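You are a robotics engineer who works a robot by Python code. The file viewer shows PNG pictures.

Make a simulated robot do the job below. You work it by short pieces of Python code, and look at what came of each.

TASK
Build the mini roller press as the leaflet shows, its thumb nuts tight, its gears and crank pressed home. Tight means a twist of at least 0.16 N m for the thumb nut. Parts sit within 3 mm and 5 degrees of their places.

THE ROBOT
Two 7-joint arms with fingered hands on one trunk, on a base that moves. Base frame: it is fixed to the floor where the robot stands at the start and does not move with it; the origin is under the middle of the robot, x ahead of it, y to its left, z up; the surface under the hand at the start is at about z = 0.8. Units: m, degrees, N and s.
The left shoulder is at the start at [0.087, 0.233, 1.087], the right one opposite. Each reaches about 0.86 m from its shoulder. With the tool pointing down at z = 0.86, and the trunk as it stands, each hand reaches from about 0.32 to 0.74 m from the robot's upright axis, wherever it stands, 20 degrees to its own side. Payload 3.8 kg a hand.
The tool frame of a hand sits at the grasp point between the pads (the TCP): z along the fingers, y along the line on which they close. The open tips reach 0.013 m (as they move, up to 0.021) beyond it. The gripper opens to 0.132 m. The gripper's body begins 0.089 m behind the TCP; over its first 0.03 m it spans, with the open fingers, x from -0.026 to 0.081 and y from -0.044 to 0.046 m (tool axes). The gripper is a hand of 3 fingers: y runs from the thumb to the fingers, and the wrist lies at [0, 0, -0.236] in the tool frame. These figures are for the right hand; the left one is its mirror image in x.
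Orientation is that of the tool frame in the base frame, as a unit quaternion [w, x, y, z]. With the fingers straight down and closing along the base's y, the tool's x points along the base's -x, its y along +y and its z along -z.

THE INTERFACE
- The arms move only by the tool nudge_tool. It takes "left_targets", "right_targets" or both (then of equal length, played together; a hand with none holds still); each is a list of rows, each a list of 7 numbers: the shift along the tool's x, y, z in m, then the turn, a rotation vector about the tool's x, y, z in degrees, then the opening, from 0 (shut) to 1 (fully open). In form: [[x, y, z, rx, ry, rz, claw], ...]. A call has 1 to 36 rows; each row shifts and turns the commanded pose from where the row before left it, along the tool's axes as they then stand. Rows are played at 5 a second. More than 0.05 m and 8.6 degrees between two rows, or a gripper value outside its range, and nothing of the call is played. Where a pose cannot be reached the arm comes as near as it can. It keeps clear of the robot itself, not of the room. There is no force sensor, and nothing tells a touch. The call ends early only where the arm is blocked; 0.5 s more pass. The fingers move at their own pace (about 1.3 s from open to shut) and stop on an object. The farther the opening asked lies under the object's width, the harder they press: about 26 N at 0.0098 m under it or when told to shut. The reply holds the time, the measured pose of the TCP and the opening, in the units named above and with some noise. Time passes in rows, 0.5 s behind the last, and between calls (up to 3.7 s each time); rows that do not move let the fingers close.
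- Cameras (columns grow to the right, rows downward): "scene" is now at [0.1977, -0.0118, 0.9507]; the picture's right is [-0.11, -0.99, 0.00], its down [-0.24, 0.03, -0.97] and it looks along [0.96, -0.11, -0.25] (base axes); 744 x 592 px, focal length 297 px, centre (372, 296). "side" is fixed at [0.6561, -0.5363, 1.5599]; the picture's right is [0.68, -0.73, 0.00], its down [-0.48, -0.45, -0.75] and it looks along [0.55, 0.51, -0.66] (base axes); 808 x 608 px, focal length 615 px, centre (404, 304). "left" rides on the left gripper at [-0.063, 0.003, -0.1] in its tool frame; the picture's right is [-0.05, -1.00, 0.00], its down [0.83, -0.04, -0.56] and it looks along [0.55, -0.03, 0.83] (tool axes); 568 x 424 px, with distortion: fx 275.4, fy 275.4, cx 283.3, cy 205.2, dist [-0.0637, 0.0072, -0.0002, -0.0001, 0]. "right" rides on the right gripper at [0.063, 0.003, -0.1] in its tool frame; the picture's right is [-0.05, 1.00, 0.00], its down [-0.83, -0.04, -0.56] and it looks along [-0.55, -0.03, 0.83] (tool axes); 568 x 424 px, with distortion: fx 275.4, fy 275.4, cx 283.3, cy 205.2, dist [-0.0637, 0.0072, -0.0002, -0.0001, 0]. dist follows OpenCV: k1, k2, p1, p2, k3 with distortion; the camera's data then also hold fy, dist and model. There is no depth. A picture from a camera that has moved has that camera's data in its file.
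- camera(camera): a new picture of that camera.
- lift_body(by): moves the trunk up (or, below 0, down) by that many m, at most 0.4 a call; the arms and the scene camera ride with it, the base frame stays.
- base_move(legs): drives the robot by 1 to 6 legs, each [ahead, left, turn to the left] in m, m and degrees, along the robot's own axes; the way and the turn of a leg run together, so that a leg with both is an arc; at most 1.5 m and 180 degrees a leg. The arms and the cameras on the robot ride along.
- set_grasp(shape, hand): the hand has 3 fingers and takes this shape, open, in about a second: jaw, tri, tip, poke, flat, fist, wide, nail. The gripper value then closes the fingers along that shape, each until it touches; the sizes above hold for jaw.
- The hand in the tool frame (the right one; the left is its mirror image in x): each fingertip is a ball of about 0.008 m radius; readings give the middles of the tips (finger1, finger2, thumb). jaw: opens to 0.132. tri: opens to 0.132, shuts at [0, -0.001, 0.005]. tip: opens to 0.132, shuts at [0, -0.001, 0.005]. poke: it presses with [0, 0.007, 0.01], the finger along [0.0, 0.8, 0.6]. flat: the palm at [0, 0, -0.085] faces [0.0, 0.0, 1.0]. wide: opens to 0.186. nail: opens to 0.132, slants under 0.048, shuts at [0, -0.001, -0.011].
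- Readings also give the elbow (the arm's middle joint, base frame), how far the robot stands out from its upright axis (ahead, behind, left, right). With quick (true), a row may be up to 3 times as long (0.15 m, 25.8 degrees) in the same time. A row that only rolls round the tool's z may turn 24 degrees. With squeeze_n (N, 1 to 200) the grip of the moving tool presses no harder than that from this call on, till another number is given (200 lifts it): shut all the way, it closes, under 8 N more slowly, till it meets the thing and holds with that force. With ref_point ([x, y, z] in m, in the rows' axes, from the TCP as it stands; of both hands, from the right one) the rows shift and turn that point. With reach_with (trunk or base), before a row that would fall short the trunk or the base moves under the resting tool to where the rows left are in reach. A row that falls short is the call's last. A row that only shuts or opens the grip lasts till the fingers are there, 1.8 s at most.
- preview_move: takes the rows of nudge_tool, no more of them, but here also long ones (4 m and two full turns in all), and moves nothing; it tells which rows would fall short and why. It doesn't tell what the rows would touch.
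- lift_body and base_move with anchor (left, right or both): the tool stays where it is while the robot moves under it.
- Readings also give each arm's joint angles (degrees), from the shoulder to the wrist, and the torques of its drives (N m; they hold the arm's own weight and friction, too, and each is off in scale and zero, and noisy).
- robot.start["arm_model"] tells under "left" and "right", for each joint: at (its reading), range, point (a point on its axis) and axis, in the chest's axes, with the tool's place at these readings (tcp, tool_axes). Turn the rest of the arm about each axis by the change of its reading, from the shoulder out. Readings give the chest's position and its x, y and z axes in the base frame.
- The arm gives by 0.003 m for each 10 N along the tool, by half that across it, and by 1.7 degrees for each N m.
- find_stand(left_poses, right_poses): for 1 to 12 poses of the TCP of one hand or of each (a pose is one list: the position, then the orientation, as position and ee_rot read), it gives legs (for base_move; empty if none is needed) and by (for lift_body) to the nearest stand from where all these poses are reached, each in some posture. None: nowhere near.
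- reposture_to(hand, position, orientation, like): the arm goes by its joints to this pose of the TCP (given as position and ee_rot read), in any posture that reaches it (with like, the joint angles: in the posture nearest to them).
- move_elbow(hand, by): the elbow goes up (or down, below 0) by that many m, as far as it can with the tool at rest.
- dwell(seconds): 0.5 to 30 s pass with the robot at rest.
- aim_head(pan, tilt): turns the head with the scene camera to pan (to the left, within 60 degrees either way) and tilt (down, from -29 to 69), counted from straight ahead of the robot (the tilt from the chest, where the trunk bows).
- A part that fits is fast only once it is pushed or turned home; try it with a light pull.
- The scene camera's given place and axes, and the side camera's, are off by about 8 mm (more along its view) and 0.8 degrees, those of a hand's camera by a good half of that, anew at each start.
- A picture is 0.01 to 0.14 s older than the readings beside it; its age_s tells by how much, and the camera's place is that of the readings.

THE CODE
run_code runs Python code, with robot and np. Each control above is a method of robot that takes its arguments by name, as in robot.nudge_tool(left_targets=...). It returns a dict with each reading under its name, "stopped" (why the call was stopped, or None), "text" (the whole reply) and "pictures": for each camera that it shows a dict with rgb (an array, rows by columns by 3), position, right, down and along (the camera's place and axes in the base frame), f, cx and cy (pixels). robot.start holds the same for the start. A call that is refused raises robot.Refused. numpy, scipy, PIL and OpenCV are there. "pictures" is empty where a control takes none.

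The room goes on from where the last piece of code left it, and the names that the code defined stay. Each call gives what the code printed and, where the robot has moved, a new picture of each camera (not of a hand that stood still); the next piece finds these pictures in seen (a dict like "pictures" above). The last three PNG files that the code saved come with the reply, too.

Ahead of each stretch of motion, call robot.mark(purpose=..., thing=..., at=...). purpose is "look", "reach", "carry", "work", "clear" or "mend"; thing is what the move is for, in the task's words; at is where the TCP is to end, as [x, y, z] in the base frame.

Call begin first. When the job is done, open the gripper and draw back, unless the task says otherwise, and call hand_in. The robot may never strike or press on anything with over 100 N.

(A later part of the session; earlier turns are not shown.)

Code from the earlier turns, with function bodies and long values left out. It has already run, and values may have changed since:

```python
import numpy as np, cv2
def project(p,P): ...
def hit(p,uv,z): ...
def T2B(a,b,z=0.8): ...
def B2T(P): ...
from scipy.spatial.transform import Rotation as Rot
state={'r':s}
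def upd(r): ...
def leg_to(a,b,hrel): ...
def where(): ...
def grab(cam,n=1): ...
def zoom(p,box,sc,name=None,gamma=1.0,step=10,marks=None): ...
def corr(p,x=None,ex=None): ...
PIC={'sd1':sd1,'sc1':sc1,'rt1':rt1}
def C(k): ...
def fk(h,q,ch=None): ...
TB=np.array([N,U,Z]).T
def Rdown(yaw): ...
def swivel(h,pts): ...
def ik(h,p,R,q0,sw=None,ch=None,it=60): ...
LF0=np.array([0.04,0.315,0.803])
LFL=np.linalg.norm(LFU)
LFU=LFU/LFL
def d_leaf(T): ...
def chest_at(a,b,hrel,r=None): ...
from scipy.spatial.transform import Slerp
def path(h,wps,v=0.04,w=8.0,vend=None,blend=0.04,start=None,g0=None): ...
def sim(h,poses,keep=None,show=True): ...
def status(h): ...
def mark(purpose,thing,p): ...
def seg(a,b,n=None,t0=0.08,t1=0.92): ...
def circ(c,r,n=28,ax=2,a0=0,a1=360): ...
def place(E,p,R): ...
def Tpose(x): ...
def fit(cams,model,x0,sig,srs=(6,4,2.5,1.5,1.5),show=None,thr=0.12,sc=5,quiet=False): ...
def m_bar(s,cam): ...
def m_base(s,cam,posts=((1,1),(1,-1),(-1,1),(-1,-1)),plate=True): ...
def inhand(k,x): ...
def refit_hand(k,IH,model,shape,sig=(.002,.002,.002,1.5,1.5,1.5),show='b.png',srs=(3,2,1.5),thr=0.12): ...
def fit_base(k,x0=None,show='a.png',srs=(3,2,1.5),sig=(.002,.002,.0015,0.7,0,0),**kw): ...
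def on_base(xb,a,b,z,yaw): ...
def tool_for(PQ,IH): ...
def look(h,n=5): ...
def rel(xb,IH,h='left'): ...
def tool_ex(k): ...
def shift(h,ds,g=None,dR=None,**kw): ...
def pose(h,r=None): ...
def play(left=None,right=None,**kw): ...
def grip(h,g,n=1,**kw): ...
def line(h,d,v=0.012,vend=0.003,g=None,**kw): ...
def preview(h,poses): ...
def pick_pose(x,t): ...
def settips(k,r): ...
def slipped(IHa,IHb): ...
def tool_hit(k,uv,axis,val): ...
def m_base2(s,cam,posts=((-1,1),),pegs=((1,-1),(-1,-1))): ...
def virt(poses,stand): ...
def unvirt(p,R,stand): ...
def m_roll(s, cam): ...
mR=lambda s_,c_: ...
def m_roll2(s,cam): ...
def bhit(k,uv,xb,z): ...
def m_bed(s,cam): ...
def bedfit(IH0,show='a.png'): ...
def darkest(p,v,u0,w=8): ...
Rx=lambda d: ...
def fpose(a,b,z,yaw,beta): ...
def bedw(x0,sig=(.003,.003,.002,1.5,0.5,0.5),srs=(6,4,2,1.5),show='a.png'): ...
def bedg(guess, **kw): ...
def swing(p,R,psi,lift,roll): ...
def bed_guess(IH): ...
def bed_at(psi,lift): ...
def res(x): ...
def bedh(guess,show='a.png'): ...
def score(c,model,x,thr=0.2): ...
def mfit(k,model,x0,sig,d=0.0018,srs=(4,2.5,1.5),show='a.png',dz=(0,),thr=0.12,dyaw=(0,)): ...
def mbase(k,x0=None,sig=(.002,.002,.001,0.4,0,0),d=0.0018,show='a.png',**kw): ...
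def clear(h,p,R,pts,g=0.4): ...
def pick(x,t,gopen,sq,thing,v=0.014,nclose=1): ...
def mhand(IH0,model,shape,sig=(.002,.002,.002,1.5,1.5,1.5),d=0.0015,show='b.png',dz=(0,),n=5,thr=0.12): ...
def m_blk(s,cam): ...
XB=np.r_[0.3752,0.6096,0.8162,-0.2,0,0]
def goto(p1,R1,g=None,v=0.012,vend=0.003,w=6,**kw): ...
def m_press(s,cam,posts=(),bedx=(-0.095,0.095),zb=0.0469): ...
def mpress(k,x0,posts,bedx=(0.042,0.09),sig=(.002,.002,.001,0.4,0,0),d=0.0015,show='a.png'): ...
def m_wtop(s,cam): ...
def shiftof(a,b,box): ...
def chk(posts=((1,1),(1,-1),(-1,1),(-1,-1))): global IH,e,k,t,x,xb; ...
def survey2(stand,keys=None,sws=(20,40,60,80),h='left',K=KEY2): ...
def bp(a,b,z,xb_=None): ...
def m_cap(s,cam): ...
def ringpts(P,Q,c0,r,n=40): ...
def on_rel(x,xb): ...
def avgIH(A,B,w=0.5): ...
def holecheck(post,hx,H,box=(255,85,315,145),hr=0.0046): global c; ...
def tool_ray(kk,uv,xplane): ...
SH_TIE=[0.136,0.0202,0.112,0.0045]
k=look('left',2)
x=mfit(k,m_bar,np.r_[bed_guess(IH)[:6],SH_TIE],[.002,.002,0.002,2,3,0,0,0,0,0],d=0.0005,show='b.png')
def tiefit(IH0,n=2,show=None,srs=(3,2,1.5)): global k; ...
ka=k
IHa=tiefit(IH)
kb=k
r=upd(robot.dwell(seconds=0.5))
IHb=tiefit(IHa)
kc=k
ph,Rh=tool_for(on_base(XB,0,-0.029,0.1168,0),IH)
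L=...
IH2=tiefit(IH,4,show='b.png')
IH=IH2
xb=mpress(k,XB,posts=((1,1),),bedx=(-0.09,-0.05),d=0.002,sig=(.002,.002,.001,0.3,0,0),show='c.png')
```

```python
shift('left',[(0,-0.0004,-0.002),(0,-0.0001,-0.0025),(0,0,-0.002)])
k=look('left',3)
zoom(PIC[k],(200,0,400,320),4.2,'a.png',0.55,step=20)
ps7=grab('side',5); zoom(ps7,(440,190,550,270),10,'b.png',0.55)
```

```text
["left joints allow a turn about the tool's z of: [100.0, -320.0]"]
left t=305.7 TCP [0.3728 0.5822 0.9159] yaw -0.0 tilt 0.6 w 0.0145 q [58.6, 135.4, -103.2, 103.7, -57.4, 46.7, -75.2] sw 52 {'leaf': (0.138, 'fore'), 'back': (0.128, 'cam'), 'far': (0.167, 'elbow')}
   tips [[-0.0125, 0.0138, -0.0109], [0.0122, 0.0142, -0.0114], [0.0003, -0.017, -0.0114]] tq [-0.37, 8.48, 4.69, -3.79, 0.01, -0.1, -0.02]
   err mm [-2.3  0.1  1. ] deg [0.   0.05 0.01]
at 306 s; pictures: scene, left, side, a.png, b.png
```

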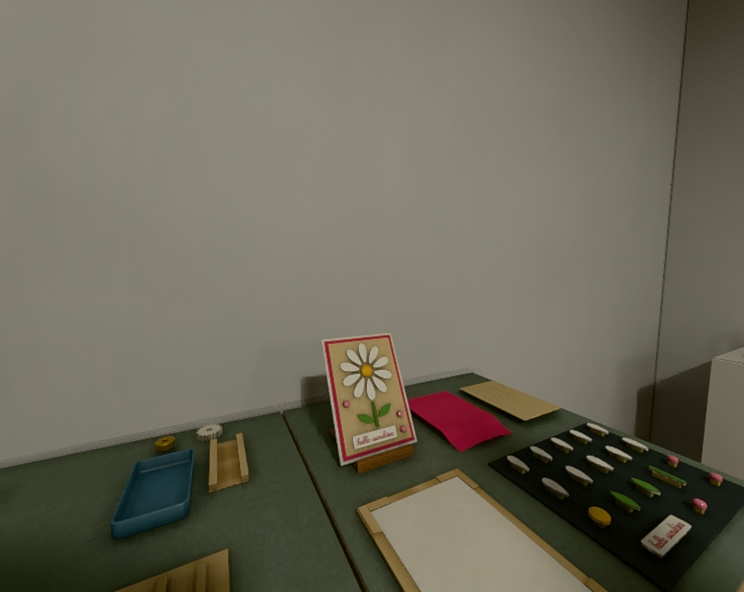

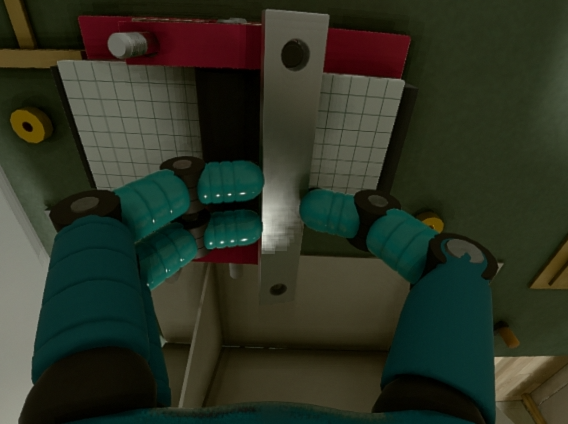

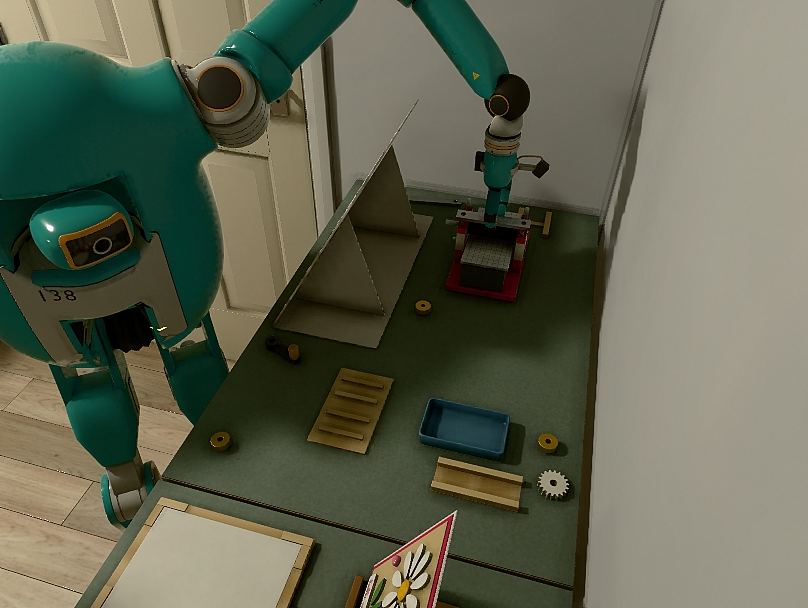

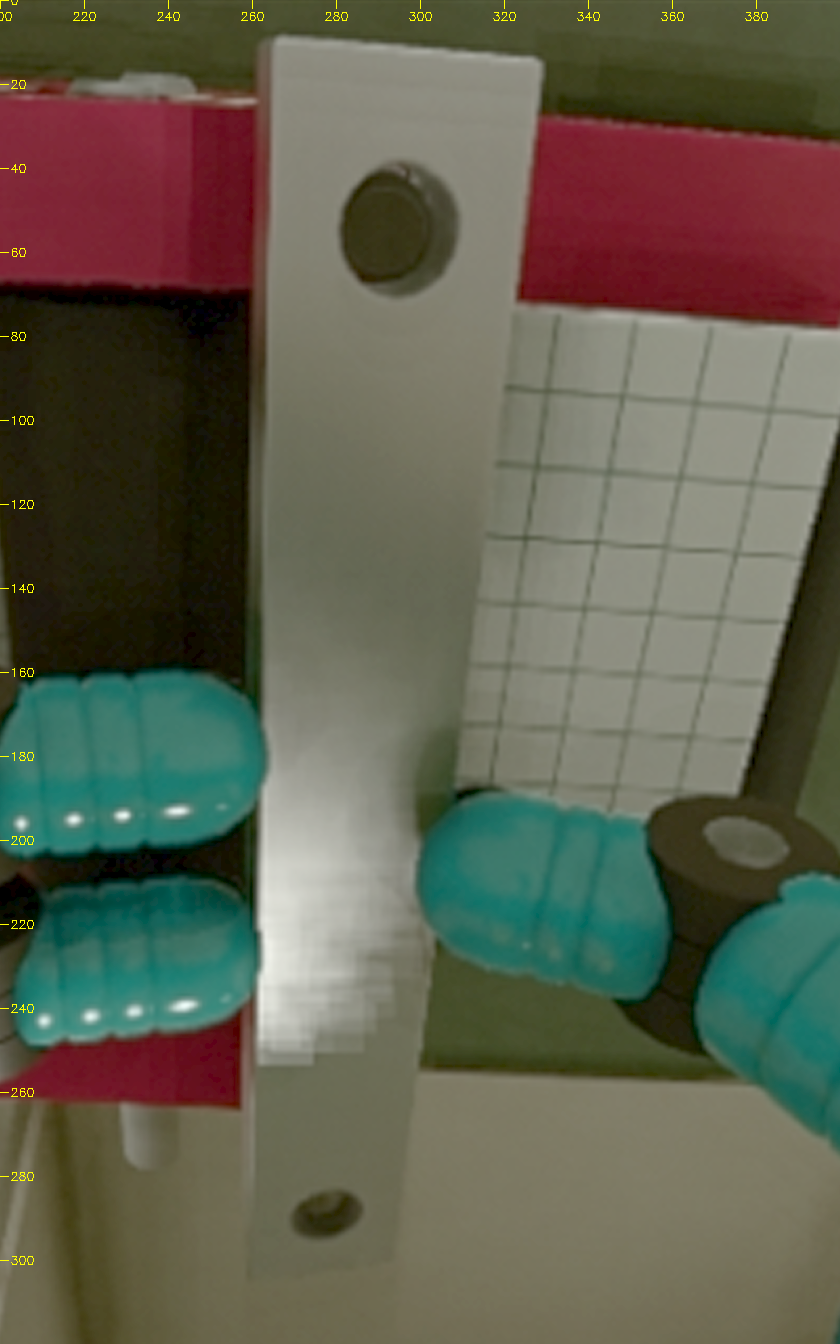

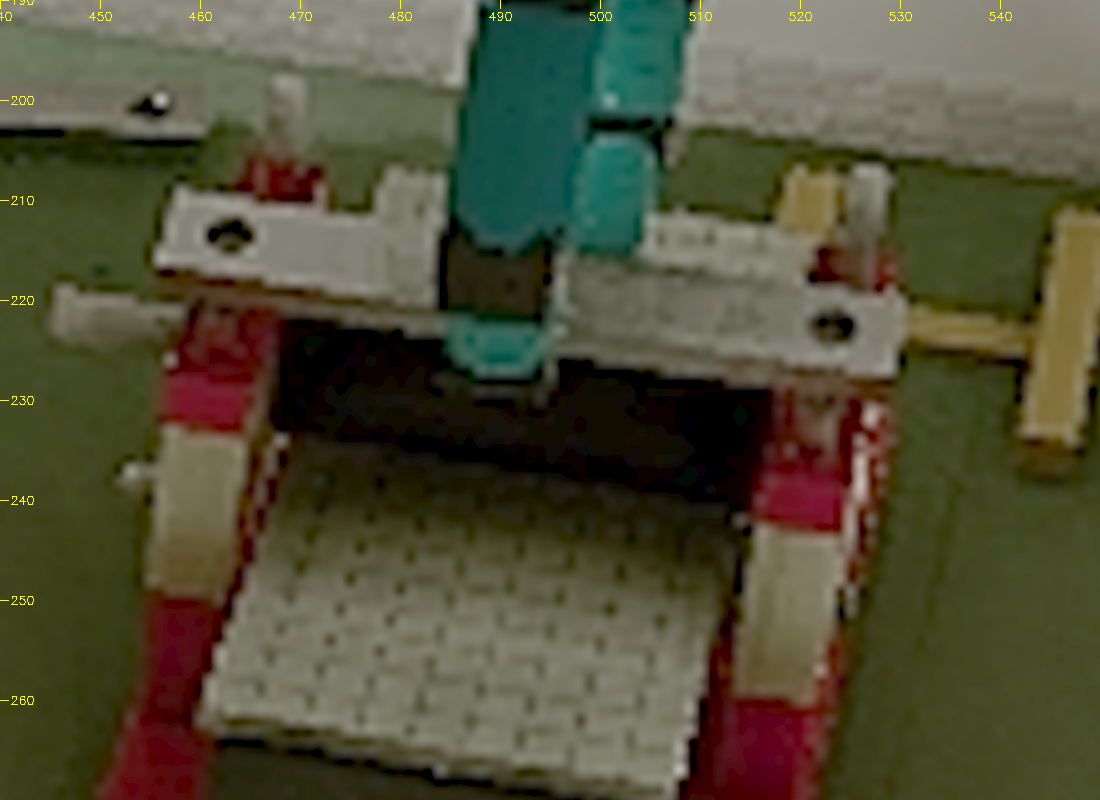

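```python
p,R=pose('left'); cb=p+R@(IH[0]+np.array([0,0,0.0045]))
def rolled(d,dz): 
    M=TB@Rx(d)@TB.T; return (cb+M@(p-cb)+[0,0,dz],M@R,0)
L=[rolled(-2,0),rolled(-5.5,-0.0005),rolled(-9,-0.002),rolled(-11,-0.005),rolled(-11,-0.009),rolled(-11,-0.012)]
sim('left',L); mark('carry','steel tie bar',L[-1][0]); play(left=L)
k=look('left',3)
zoom(PIC[k],(200,0,400,320),3.2,'a.png',0.55,step=20)
ps7=grab('side',5); zoom(ps7,(440,190,550,270),10,'b.png',0.55)
```

```text
sim left 6 rows; q [  69.  136. -116.   97.  -43.   48.  -93.] sw 51 maxdq 5 {'leaf': (0.123, 'fore', 5), 'back': (0.126, 'cam', 0), 'far': (0.151, 'elbow', 3)}
["left joints allow a turn about the tool's z of: [90.0, -330.0]"]
left t=307.5 TCP [0.374  0.5805 0.9038] yaw -0.2 tilt 10.6 w 0.013 q [69.0, 135.3, -115.4, 96.8, -42.5, 47.6, -92.8] sw 51 {'leaf': (0.123, 'fore'), 'back': (0.126, 'cam'), 'far': (0.152, 'elbow')}
   tips [[-0.0125, 0.0138, -0.0109], [0.0122, 0.0142, -0.0114], [0.0003, -0.017, -0.0114]] tq [-0.66, 6.05, 5.11, -3.21, 0.25, -0.19, 0.02]
   err mm [-1.  -0.7 -0.1] deg [-0.06  0.54  0.26]
at 309 s; pictures: scene, left, side, a.png, b.png
```

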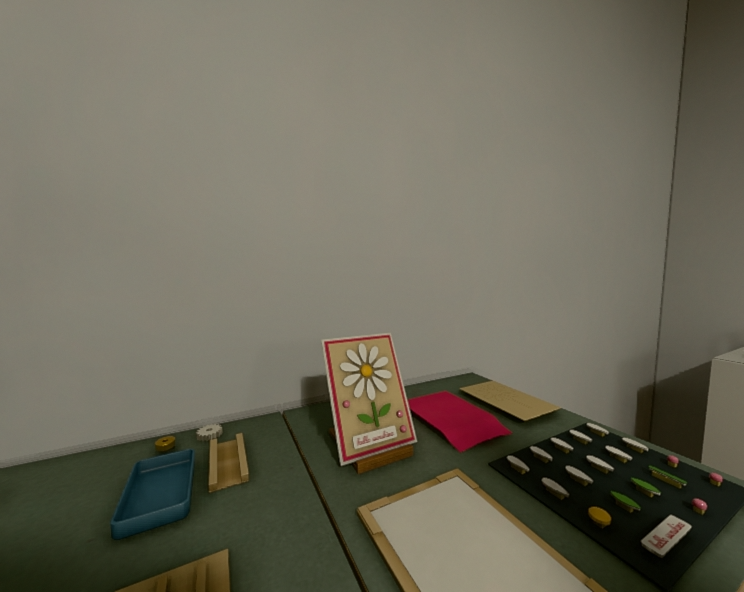

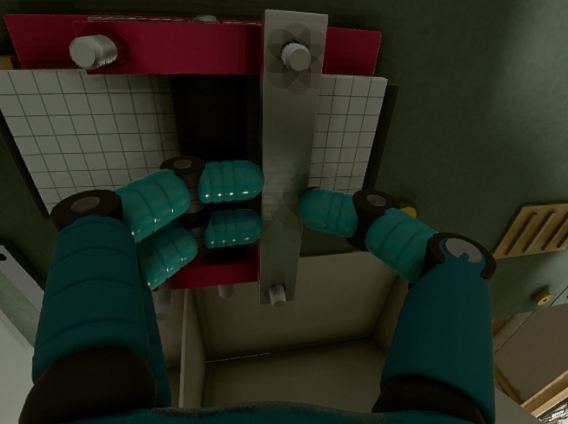

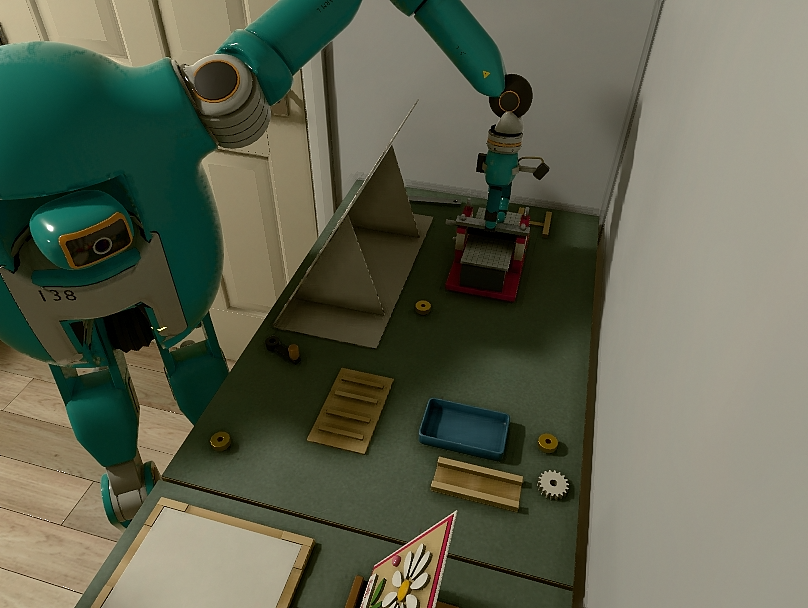

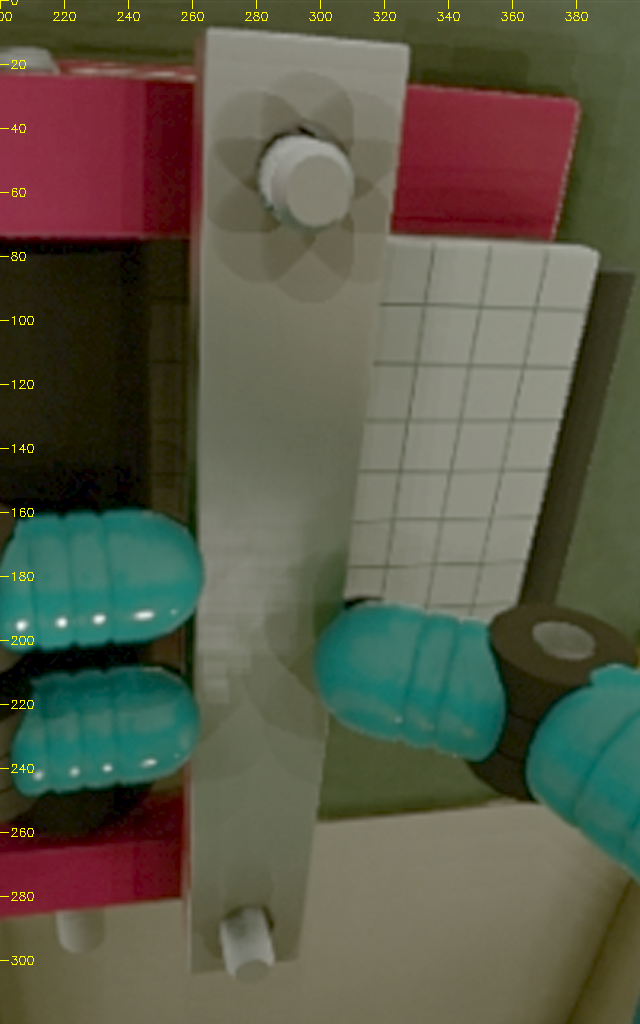

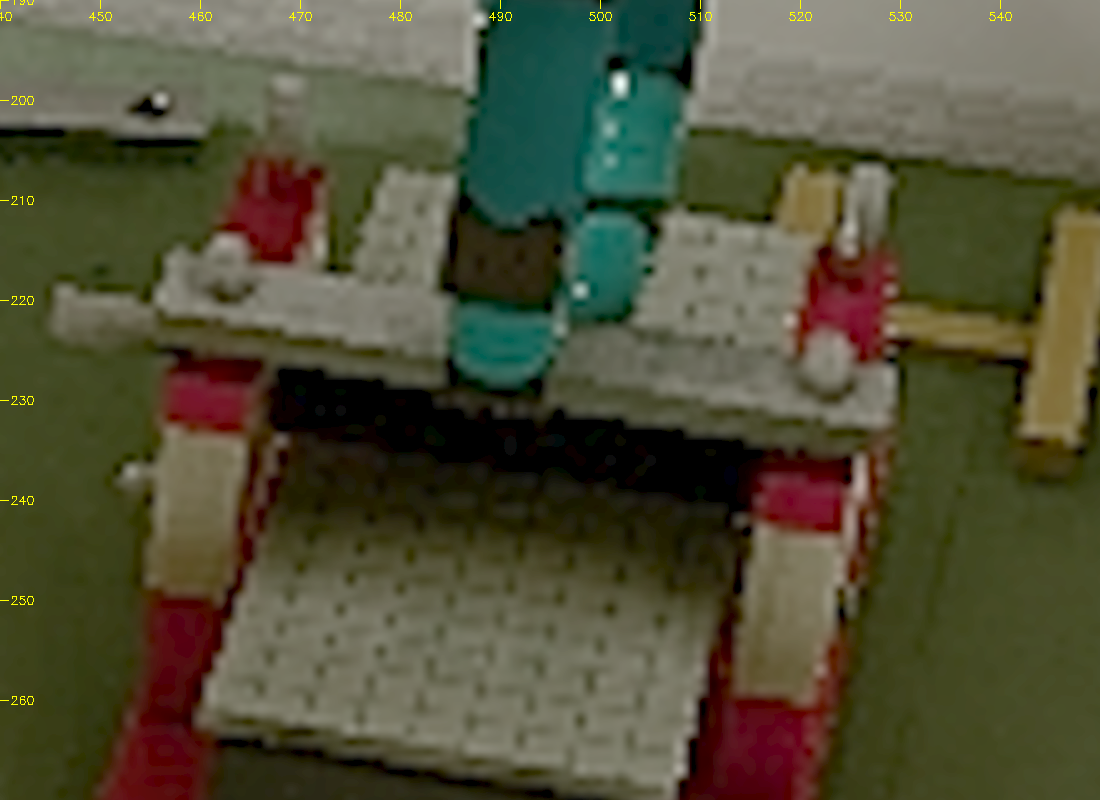

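```python
def Rlean(yaw,rx=0,ry=0): return Rdown(yaw)@Rot.from_euler('xy',[rx,ry],degrees=True).as_matrix()
# realistic radii for tight places
def clear2(h,p,R,pts,g=0.4):
    L=[(pts[1]+(pts[3]-pts[1])*t,0.045,'upper') for t in np.linspace(0,1,9)]+[(pts[3],0.052,'elbow')]+[(pts[3]+(pts[5]-pts[3])*t,0.045-0.006*t,'fore') for t in np.linspace(0,1,13)]
    L+=[(p+R@[0,0,z],0.040,'hand') for z in(-0.2,-0.165,-0.14)]+[(p+R@[0,sy*0.02,-0.11],0.028,'palm') for sy in(1,-1)]
    sx=1 if h=='right' else -1
    L.append((p+R@[0.066*sx,0,-0.105],0.02,'cam')); L.append((p+R@[-0.035*sx,0,-0.12],0.016,'brk'))
    T=B2T(np.array([l[0] for l in L])); r=np.array([l[1] for l in L])
    dl=d_leaf(T)-r; db=0.588-T[:,0]-r; df=np.where(T[:,0]<-0.02,0.80,0.853)-T[:,1]-r
    return {'leaf':(round(dl.min(),3),L[dl.argmin()][2]),'back':(round(db.min(),3),L[db.argmin()][2]),'far':(round(df.min(),3),L[df.argmin()][2])}
K3={'drag0':(T2B(0.277,0.762,0.826),Rlean(0,8)),'drag1':(T2B(0.335,0.722,0.826),Rlean(0,8)),'pinch':(T2B(0.27,0.778,0.797),Rdown(-12)),'nut4':(T2B(0.364,0.79,0.8145),Rdown(-90)),'nut2':(T2B(0.53,0.194,0.8145),Rdown(90)),'nut1':(T2B(0.07,0.0675,0.8145),Rdown(0)),'nut3':(T2B(0.282,0.432,0.8145),Rdown(0)),
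'pFL':(T2B(0.319,0.639,0.915),Rdown(45)),'pFR':(T2B(0.319,0.581,0.915),Rdown(45)),'pRL':(T2B(0.431,0.639,0.915),Rdown(45))}
print(B2T(K3['drag0'][0]+K3['drag0'][1]@[0,0,-0.236]))
def survey3(stand,K,keys=None,sws=(30,45,60,75,90),h='left',q0=None):
    ch=chest_at(*stand); qq=np.array(state['r'][h+'_joint angles']) if q0 is None else q0
    print(stand,'shoulder',B2T(fk(h,qq,ch)[2][1]).round(3),'leg gap %.3f'%(np.hypot(stand[0]-0.03,stand[1]-0.06)))
    for k_ in keys or K:
        p,R=K[k_]; out=[]
        for sw in sws:
            q,e_,pts=ik(h,p,R,qq,sw,ch); c=clear2(h,p,R,pts)
            out.append('   --short %.3f--       '%e_ if e_>0.002 else '%3.0f:L%+.2f W%+.2f %3.0f,%3.0f '%(swivel(h,pts),c['leaf'][0],c['far'][0],q[0],q[1]))
        print('%6s'%k_,''.join(out),'j4 %.0f'%q[3])
for st in [(-0.152,0.27,-17.5),(-0.165,0.265,-30),(-0.172,0.257,-36)]: survey3(st,K3)
```

```text
[0.277      0.79484485 1.05970326]
(-0.152, 0.27, -17.5) shoulder [-0.051  0.491  1.184] leg gap 0.278
 drag0    --short 0.002--        47:L+0.04 W+0.02 108,110  60:L+0.04 W+0.02 -46,118  75:L+0.05 W+0.02 -49,128  90:L+0.05 W+0.02 -54,138  j4 90
 drag1  30:L+0.04 W+0.01  18, 99  45:L+0.06 W+0.04  83,102  54:L+0.07 W+0.05 106, 97  75:L+0.07 W+0.06 -63,135  90:L+0.08 W+0.06 -62,144  j4 82
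 pinch  30:L+0.01 W-0.01 -23, 95  45:L+0.02 W+0.01  -6,106  54:L+0.02 W+0.03 102,106  75:L+0.02 W+0.03 -59,128  90:L+0.03 W+0.03 -61,138  j4 92
  nut4    --short 0.006--          --short 0.009--          --short 0.011--          --short 0.014--          --short 0.035--        j4 83
  nut2    --short 0.075--          --short 0.155--          --short 0.235--          --short 0.235--          --short 0.234--        j4 101
  nut1  30:L+0.10 W+0.27 110,  5  45:L+0.14 W+0.27 120,  1    --short 0.252--          --short 0.253--          --short 0.253--        j4 143
  nut3  30:L+0.05 W+0.14  91, 75  45:L+0.05 W+0.18 108, 68    --short 0.019--          --short 0.019--          --short 0.019--        j4 115
   pFL  30:L+0.09 W+0.04 132,105  45:L+0.09 W+0.07 -28,124  60:L+0.09 W+0.11 -27,136  75:L+0.09 W+0.15 -30,147  75:L+0.09 W+0.15 -30,147  j4 106
   pFR  30:L+0.09 W+0.05 118,100  45:L+0.09 W+0.09 -39,129  60:L+0.09 W+0.14 -32,141  68:L+0.09 W+0.17 -32,147  68:L+0.09 W+0.17 -31,147  j4 109
   pRL  30:L+0.13 W+0.08  94, 90  45:L+0.16 W+0.11 115, 84  60:L+0.16 W+0.15 -60,142  69:L+0.17 W+0.15 -56,147  69:L+0.17 W+0.15 -56,147  j4 73
(-0.165, 0.265, -30) shoulder [-0.018  0.459  1.184] leg gap 0.283
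 drag0  30:L+0.03 W+0.02 115,137  45:L+0.04 W+0.02  99,129  60:L+0.04 W+0.02  70,122  75:L+0.05 W+0.02  15,120  90:L+0.05 W+0.02 -30,125  j4 94
 drag1    --short 0.003--        46:L+0.06 W+0.06 106,119  60:L+0.07 W+0.06  35,115  75:L+0.08 W+0.06 -32,121  90:L+0.09 W+0.06 -50,130  j4 88
 pinch    --short 0.005--        51:L+0.02 W+0.03  99,125  60:L+0.02 W+0.03  81,120  75:L+0.03 W+0.03  11,117  90:L+0.03 W+0.03 -41,123  j4 96
  nut4    --short 0.025--          --short 0.025--          --short 0.025--          --short 0.017--          --short 0.020--        j4 81
  nut2  30:L+0.03 W+0.35  86, 27  45:L+0.03 W+0.35  88, 26    --short 0.160--          --short 0.160--          --short 0.160--        j4 93
  nut1  30:L+0.11 W+0.35 108, 17    --short 0.202--          --short 0.202--          --short 0.202--          --short 0.202--        j4 139
  nut3  30:L+0.05 W+0.14  75, 93  45:L+0.05 W+0.18 108, 86  60:L+0.05 W+0.23 -56,143  65:L+0.05 W+0.26 -54,147  66:L+0.05 W+0.25 -53,147  j4 121
   pFL  30:L+0.09 W+0.05  86,126  45:L+0.09 W+0.08  44,126  60:L+0.09 W+0.12  11,132  75:L+0.09 W+0.15  -9,140  87:L+0.09 W+0.15 -20,147  j4 112
   pFR  30:L+0.09 W+0.07  79,121  45:L+0.09 W+0.10  25,124  60:L+0.09 W+0.14  -1,134  75:L+0.09 W+0.20 -15,144  80:L+0.09 W+0.20 -18,147  j4 117
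   pRL  32:L+0.14 W+0.09  54,108  35:L+0.15 W+0.10 125,106  60:L+0.17 W+0.15 -36,128  75:L+0.18 W+0.15 -39,137  90:L+0.18 W+0.15 -44,146  j4 83
(-0.172, 0.257, -36) shoulder [-0.006  0.434  1.184] leg gap 0.282
 drag0  30:L+0.03 W+0.02 111,145  45:L+0.03 W+0.02  98,137  60:L+0.04 W+0.02  81,129  75:L+0.05 W+0.02  52,123  90:L+0.05 W+0.02   1,121  j4 93
 drag1    --short 0.003--        45:L+0.05 W+0.06 104,128  60:L+0.07 W+0.06  76,121  75:L+0.08 W+0.06  16,118  90:L+0.09 W+0.06 -34,123  j4 88
 pinch  28:L-0.00 W+0.03 116,147    --short 0.004--        60:L+0.02 W+0.03  89,128  75:L+0.03 W+0.03  60,120  90:L+0.03 W+0.03  -5,118  j4 96
  nut4    --short 0.031--          --short 0.031--          --short 0.031--          --short 0.031--          --short 0.032--        j4 85
  nut2  30:L+0.06 W+0.38  86, 46  45:L+0.07 W+0.38  91, 44    --short 0.125--          --short 0.125--          --short 0.125--        j4 86
  nut1  30:L+0.11 W+0.38 106, 24    --short 0.173--          --short 0.173--          --short 0.173--          --short 0.173--        j4 138
  nut3  30:L+0.05 W+0.14  38,102  45:L+0.05 W+0.18 111, 97  60:L+0.05 W+0.24 -51,134  75:L+0.06 W+0.30 -48,147  75:L+0.06 W+0.30 -48,147  j4 124
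   pFL  30:L+0.09 W+0.07  88,135  45:L+0.09 W+0.10  59,133  60:L+0.09 W+0.14  29,134  75:L+0.09 W+0.15   4,138  90:L+0.09 W+0.15 -15,145  j4 113
   pFR  30:L+0.09 W+0.08  85,130  45:L+0.09 W+0.11  50,130  60:L+0.09 W+0.16  18,134  75:L+0.09 W+0.20  -3,141  85:L+0.09 W+0.20 -14,147  j4 119
   pRL  30:L+0.14 W+0.10 106,118  45:L+0.16 W+0.12  34,117  60:L+0.17 W+0.15  -9,124  75:L+0.17 W+0.15 -26,132  90:L+0.17 W+0.15 -37,140  j4 85
at 309 s; pictures: none, as the robot has not moved
```

```python
p,R=pose('left')
pe=p+[0,0,-0.0035]
SC=(-0.172,0.257,-36)
up=[(p+[0,0,-0.002],R,0),(pe,R,0),(pe,R,0.22)]+path('left',[(pe+[0,0,0.03],Slerp([0,1],Rot.from_matrix([R,Rdown(0)]))(0.4).as_matrix(),0.25),(T2B(0.378,0.582,0.965),Rdown(-10),0.3)],v=0.022,w=5,start=(pe,R),g0=0.22)
q,_=sim('left',up)
for u in np.linspace(0,1,4):
    st=(-0.208+u*(SC[0]+0.208),0.24+u*(SC[1]-0.24),-50.4+u*(SC[2]+50.4)); pp,RR,pts,_=fk('left',q,chest_at(*st)); print(B2T(pp).round(3),clear2('left',pp,RR,pts))
mark('clear','steel tie bar',up[-1][0]); play(left=up)
k=look('left',4); xb=mpress(k,XB,posts=((1,1),(1,-1),(-1,-1)),bedx=(-0.09,-0.05),d=0.0015,show=None)
P,Q=on_base(xb,0,-0.029,0.0882,0)
c=corr(PIC[k]); zoom(PIC[k],(150,0,420,260),3.8,'a.png',0.6,marks=project(c,place(m_bar(SH_TIE,None),P,Q)[:,:3]))
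ps7=grab('side',5); cs=corr(ps7)
zoom(ps7,(440,190,550,270),10,'b.png',0.55,marks=[project(cs,bp(sa*0.068,-0.029+sb*0.0101,z)[None])[0] for sa in(1,-1) for sb,z in((1,0.0882),(-1,0.0882),(-1,0.081))])
```

```text
sim left 9 rows; q [ 60. 140. -98. 102. -56.  56. -87.] sw 46 maxdq 5 {'leaf': (0.123, 'fore', 1), 'back': (0.123, 'cam', 5), 'far': (0.152, 'elbow', 0)}
[0.379 0.582 0.965] {'leaf': (np.float64(0.144), 'brk'), 'back': (np.float64(0.124), 'cam'), 'far': (np.float64(0.184), 'elbow')}
[0.36  0.635 0.965] {'leaf': (np.float64(0.126), 'brk'), 'back': (np.float64(0.142), 'cam'), 'far': (np.float64(0.152), 'elbow')}
[0.337 0.686 0.965] {'leaf': (np.float64(0.103), 'brk'), 'back': (np.float64(0.165), 'cam'), 'far': (np.float64(0.119), 'palm')}
[0.311 0.734 0.965] {'leaf': (np.float64(0.078), 'brk'), 'back': (np.float64(0.191), 'cam'), 'far': (np.float64(0.071), 'palm')}
["left joints allow a turn about the tool's z of: [90.0, -310.0]"]
left t=312.2 TCP [0.3753 0.5819 0.9649] yaw -9.6 tilt 0.4 w 0.0385 q [59.2, 140.1, -97.4, 102.8, -55.4, 55.2, -86.6] sw 47 {'leaf': (0.144, 'hand'), 'back': (0.126, 'cam'), 'far': (0.163, 'elbow')}
   tips [[-0.0125, 0.0281, -0.0107], [0.0119, 0.0271, -0.0102], [-0.0002, -0.0285, -0.0126]] tq [-0.54, 8.0, 4.76, -3.94, 0.11, -0.02, -0.04]
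   err mm [-2.7 -0.1 -0.1] deg [ 0.21 -0.3  -0.37]
fit [0.3746, 0.608, 0.8176, 0.1333, 0.0, 0.0, 0.112, 0.058, 0.1044, 0.0143, 0.1325, 0.218] 
  sd [0.0001, 0.0001, 0.0002, 0.0496, 0.0, 0.0, 0.0, 0.0, 0.0, 0.0, 0.0, 0.0] n 132 / 132 med|e| 0.38
at 312 s; pictures: scene, left, side, a.png, b.png
```

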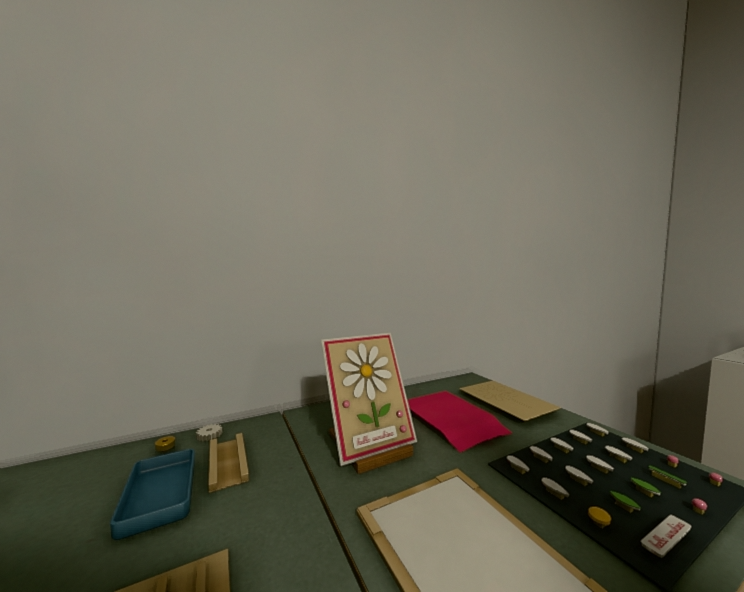

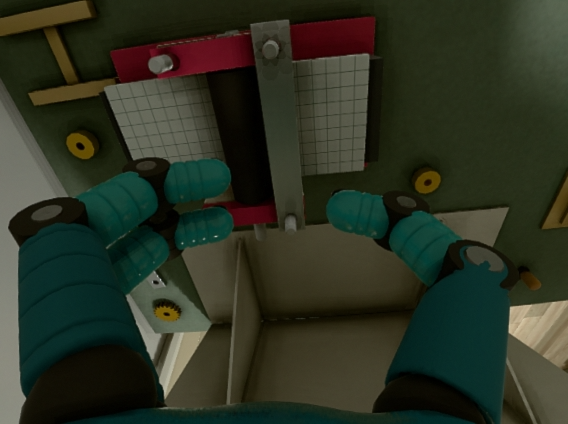

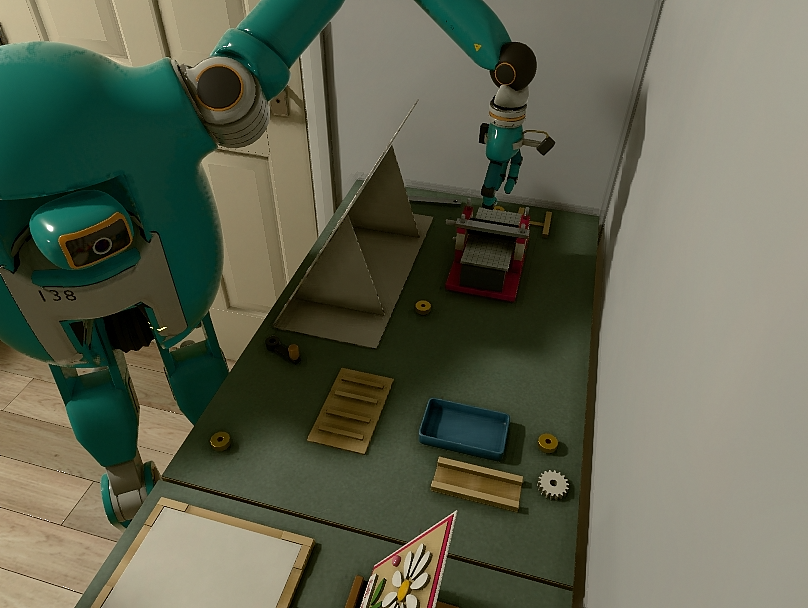

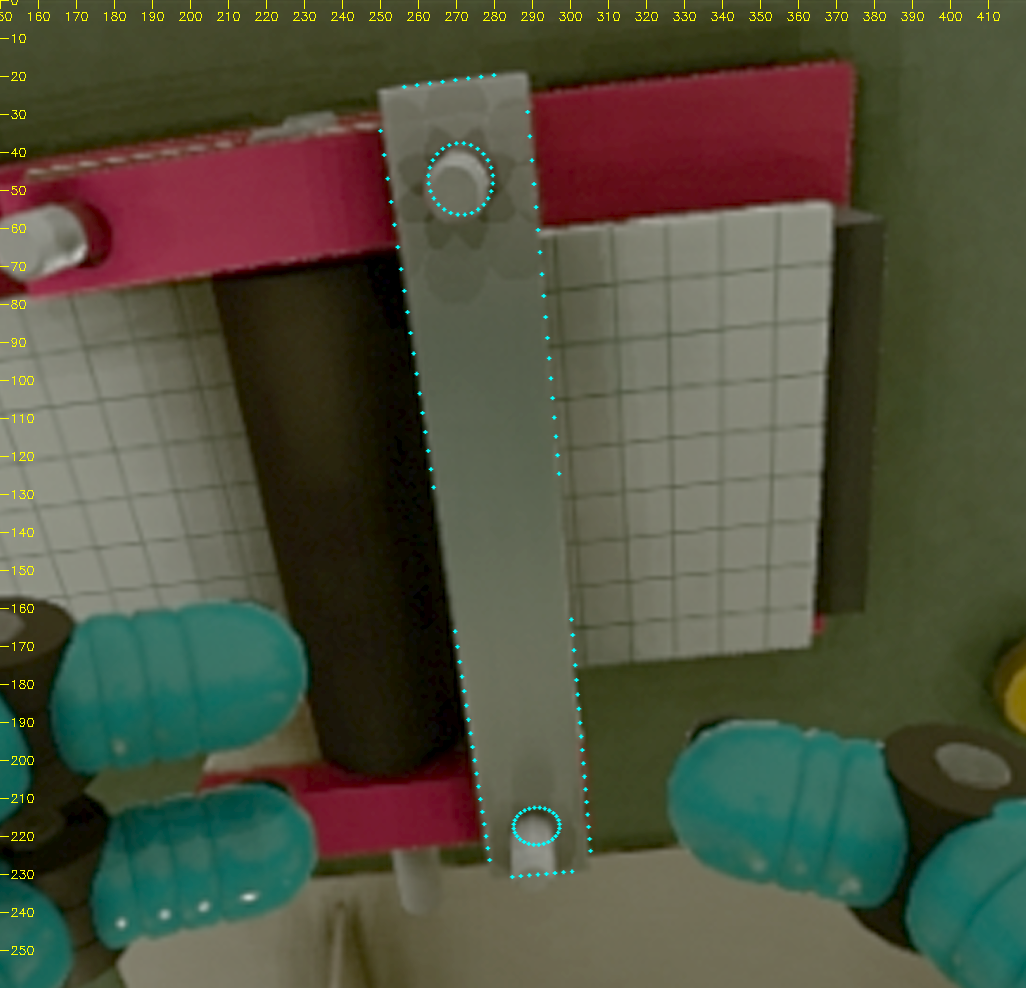

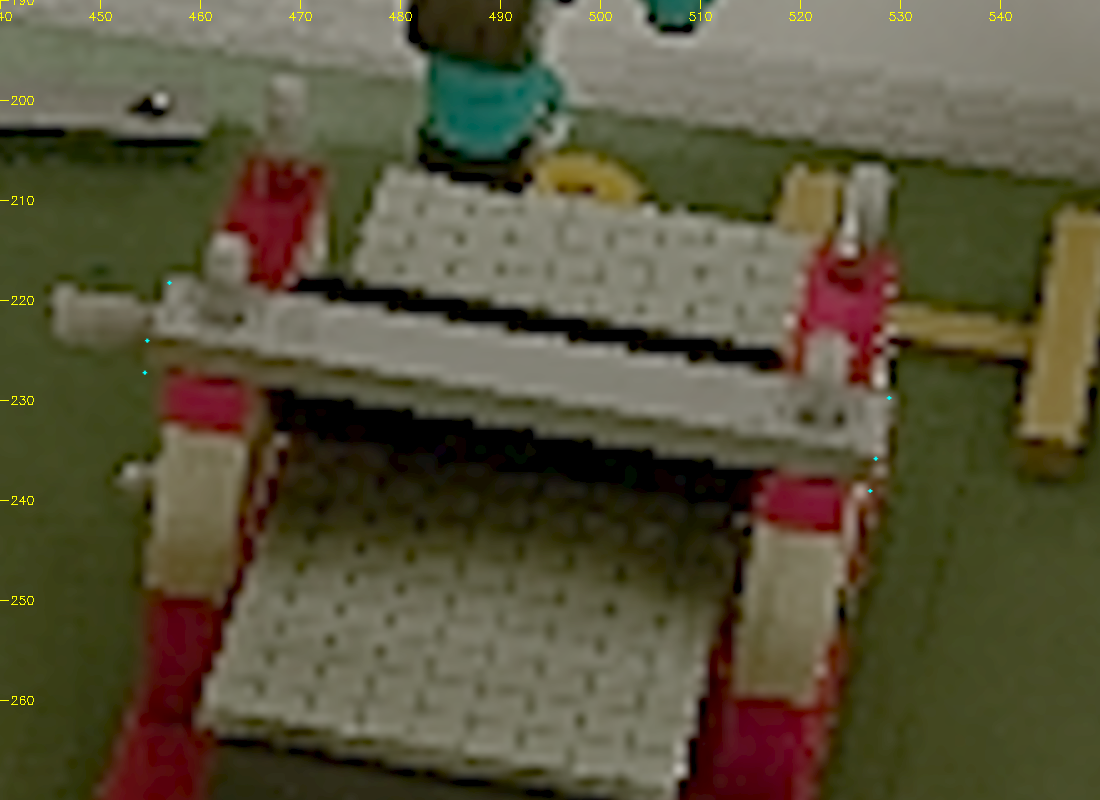

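```python
SC=(-0.176,0.259,-36)
mark('reach','second steel tie bar',T2B(0.277,0.765,0.826))
r=upd(robot.base_move(legs=[leg_to(*SC)])); print(r['stopped']); where(); status('left')
k=look('left',6); zoom(PIC[k],(0,0,568,424),2.4,'a.png',0.6,step=20)
```

```text
None
base a,b,hrel [-0.176  0.261] -35.8
left t=313.8 TCP [0.3043 0.7362 0.9644] yaw 5.1 tilt 0.4 w 0.0385 q [59.3, 140.1, -97.5, 102.8, -55.4, 55.2, -86.6] sw 47 {'leaf': (0.073, 'hand'), 'back': (0.197, 'cam'), 'far': (0.053, 'fing')}
   tips [[-0.0125, 0.0281, -0.0107], [0.0119, 0.0271, -0.0102], [-0.0002, -0.0285, -0.0126]] tq [-1.21, 7.48, 4.98, -3.64, 0.02, -0.02, 0.0]
at 314 s; pictures: scene, right, left, side, a.png
```

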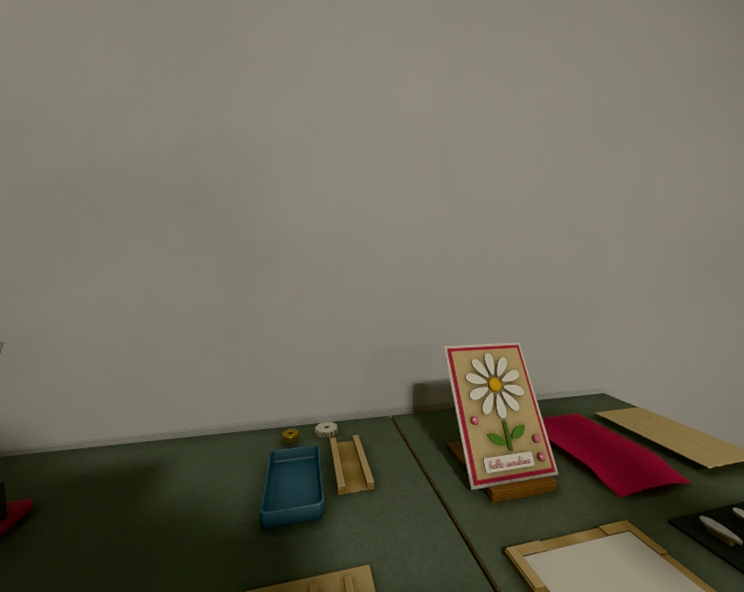

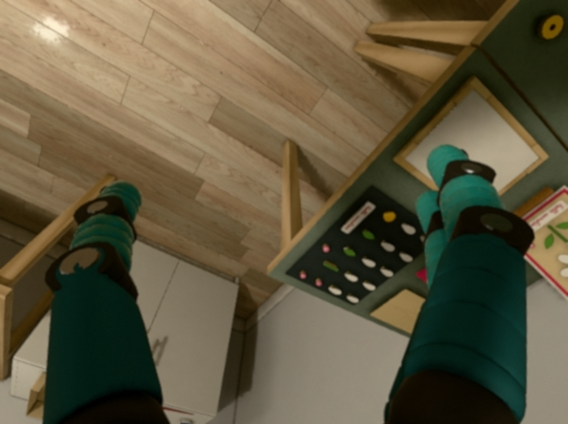

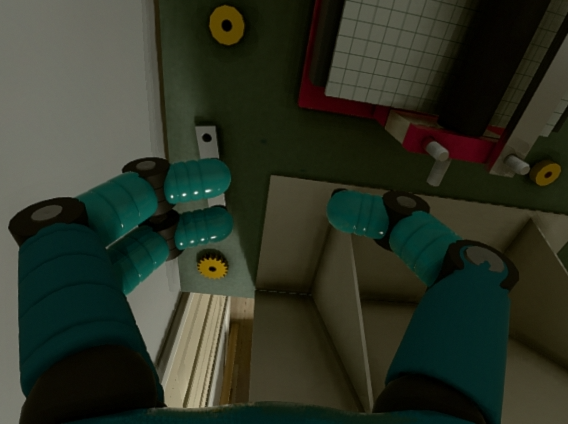

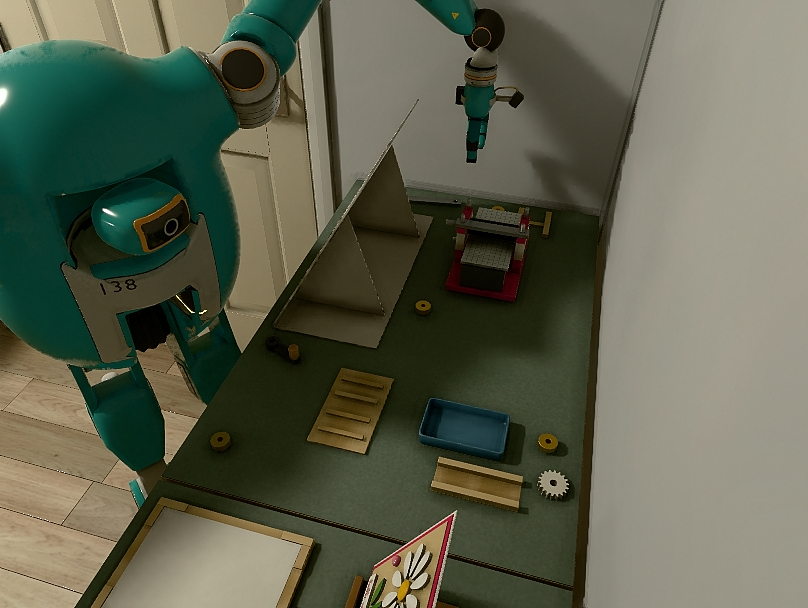

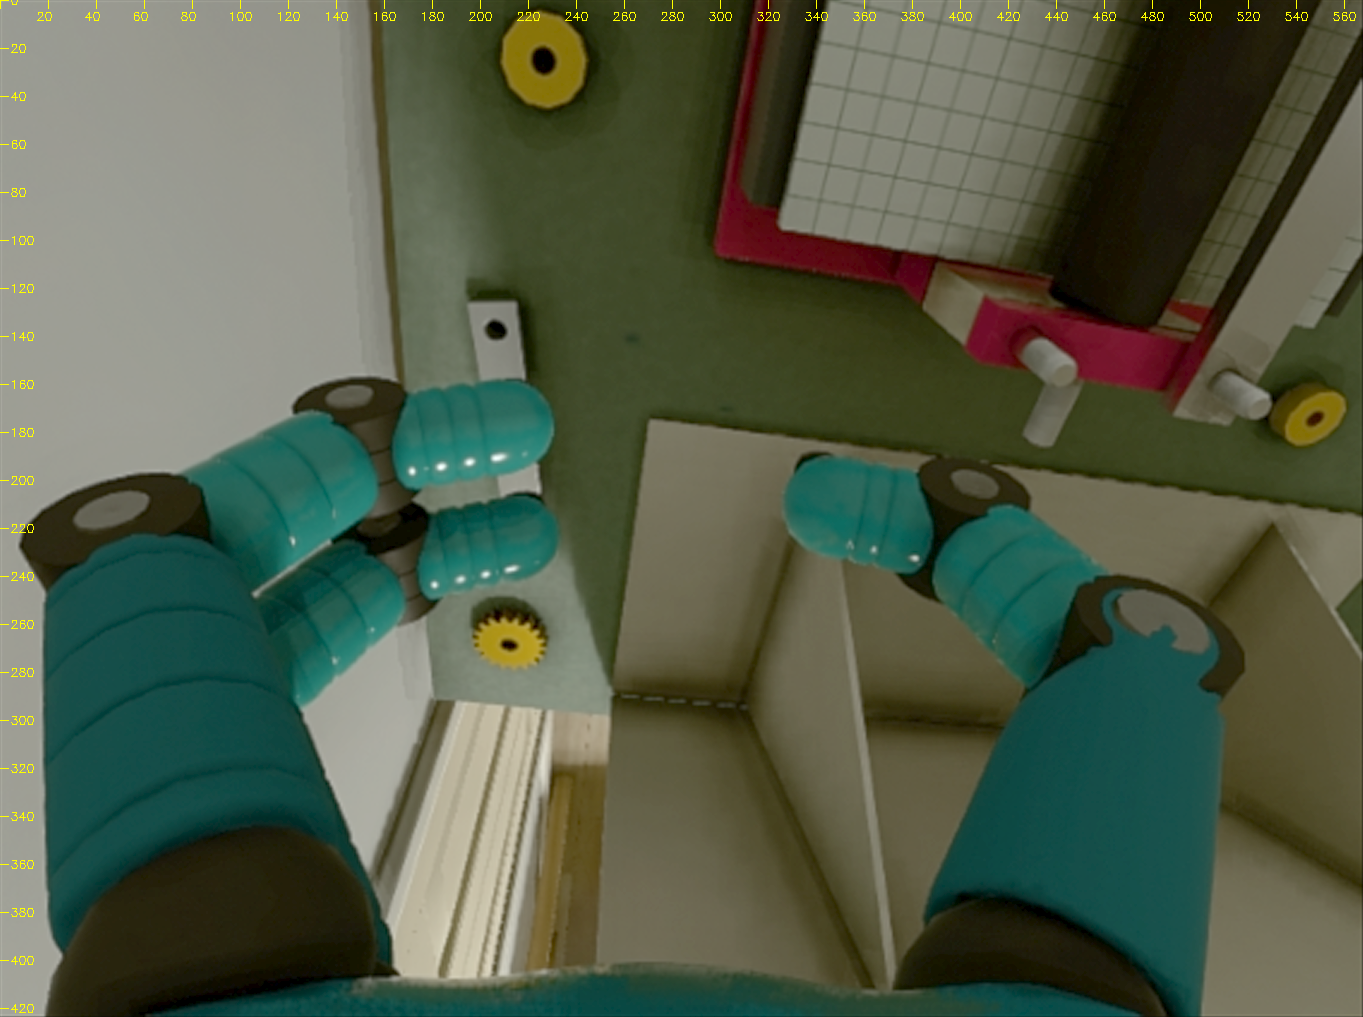

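```python
c=corr(PIC[k])
for nm,uv,z in(('hole',(206.5,137),0.8077),('end L',(195,125.5),0.8077),('end R',(215.5,125.5),0.8077),('edge R',(225,204),0.8077),('edge L',(207.5,200),0.8077),('nut4',(226.3,24.8),0.8137),('gearb',(212,268.5),0.8095),('table edge',(161,80),0.8005),('table edge2',(167.5,158),0.8005),('wall foot',(156,80),0.8005),('table corner',(181,291),0.8005),('foot',(270.5,174.5),0.803),('foot front',(255,289),0.803),('plate',(298,106.5),0.8162)):
    print(nm,B2T(hit(c,np.array(uv),z)).round(4))
def m_tieend(s,cam):
    L,Wd,D,hr=s[:4]; return np.vstack([circ((D/2,0,0),hr),seg((L/2,-Wd/2,0),(L/2,Wd/2,0),8,0.2,0.8)]+[seg((0.034,sy*Wd/2,0),(L/2,sy*Wd/2,0),14) for sy in(1,-1)]+[seg((-0.026,sy*Wd/2,0),(-0.018,sy*Wd/2,0),5) for sy in(1,-1)])
xt2=mfit(k,m_tieend,[0.209,0.799,0.8077,8,0,0]+SH_TIE,[.004,.004,0,3,0,0,0,0,0,0],d=0.002,show='a.png')
P,Q=Tpose(xt2); print('hole',B2T(P+Q@[0.056,0,0]),'far hole',B2T(P+Q@[-0.056,0,0]))
print(B2T(LF0) if False else LF0,LFU,LFL)
```

```text
hole [0.2673 0.8035 0.8077]
end L [0.2775 0.8146 0.8077]
end R [0.2801 0.7949 0.8077]
edge R [0.1902 0.7829 0.8077]
edge L [0.1929 0.8028 0.8077]
nut4 [0.3658 0.787  0.8137]
gearb [0.0841 0.7974 0.8095]
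table edge [0.3141 0.8472 0.8005]
table edge2 [0.2356 0.8468 0.8005]
wall foot [0.3135 0.8518 0.8005]
table corner [0.0182 0.8461 0.8005]
foot [0.2325 0.7357 0.803 ]
foot front [0.0428 0.7361 0.803 ]
plate [0.3109 0.7198 0.8162]
fit [0.2114, 0.7957, 0.8077, 8.1223, 0.0, 0.0, 0.136, 0.0202, 0.112, 0.0045] 
  sd [0.0001, 0.0001, 0.0, 0.1627, 0.0, 0.0, 0.0, 0.0, 0.0, 0.0] n 68 / 74 med|e| 0.17
hole [0.26686897 0.80359975 0.8077    ] far hole [0.15599247 0.78777568 0.8077    ]
[0.04  0.315 0.803] [0.48564293 0.         0.87415728] 0.298573274088623
at 314 s; pictures: a.png
```

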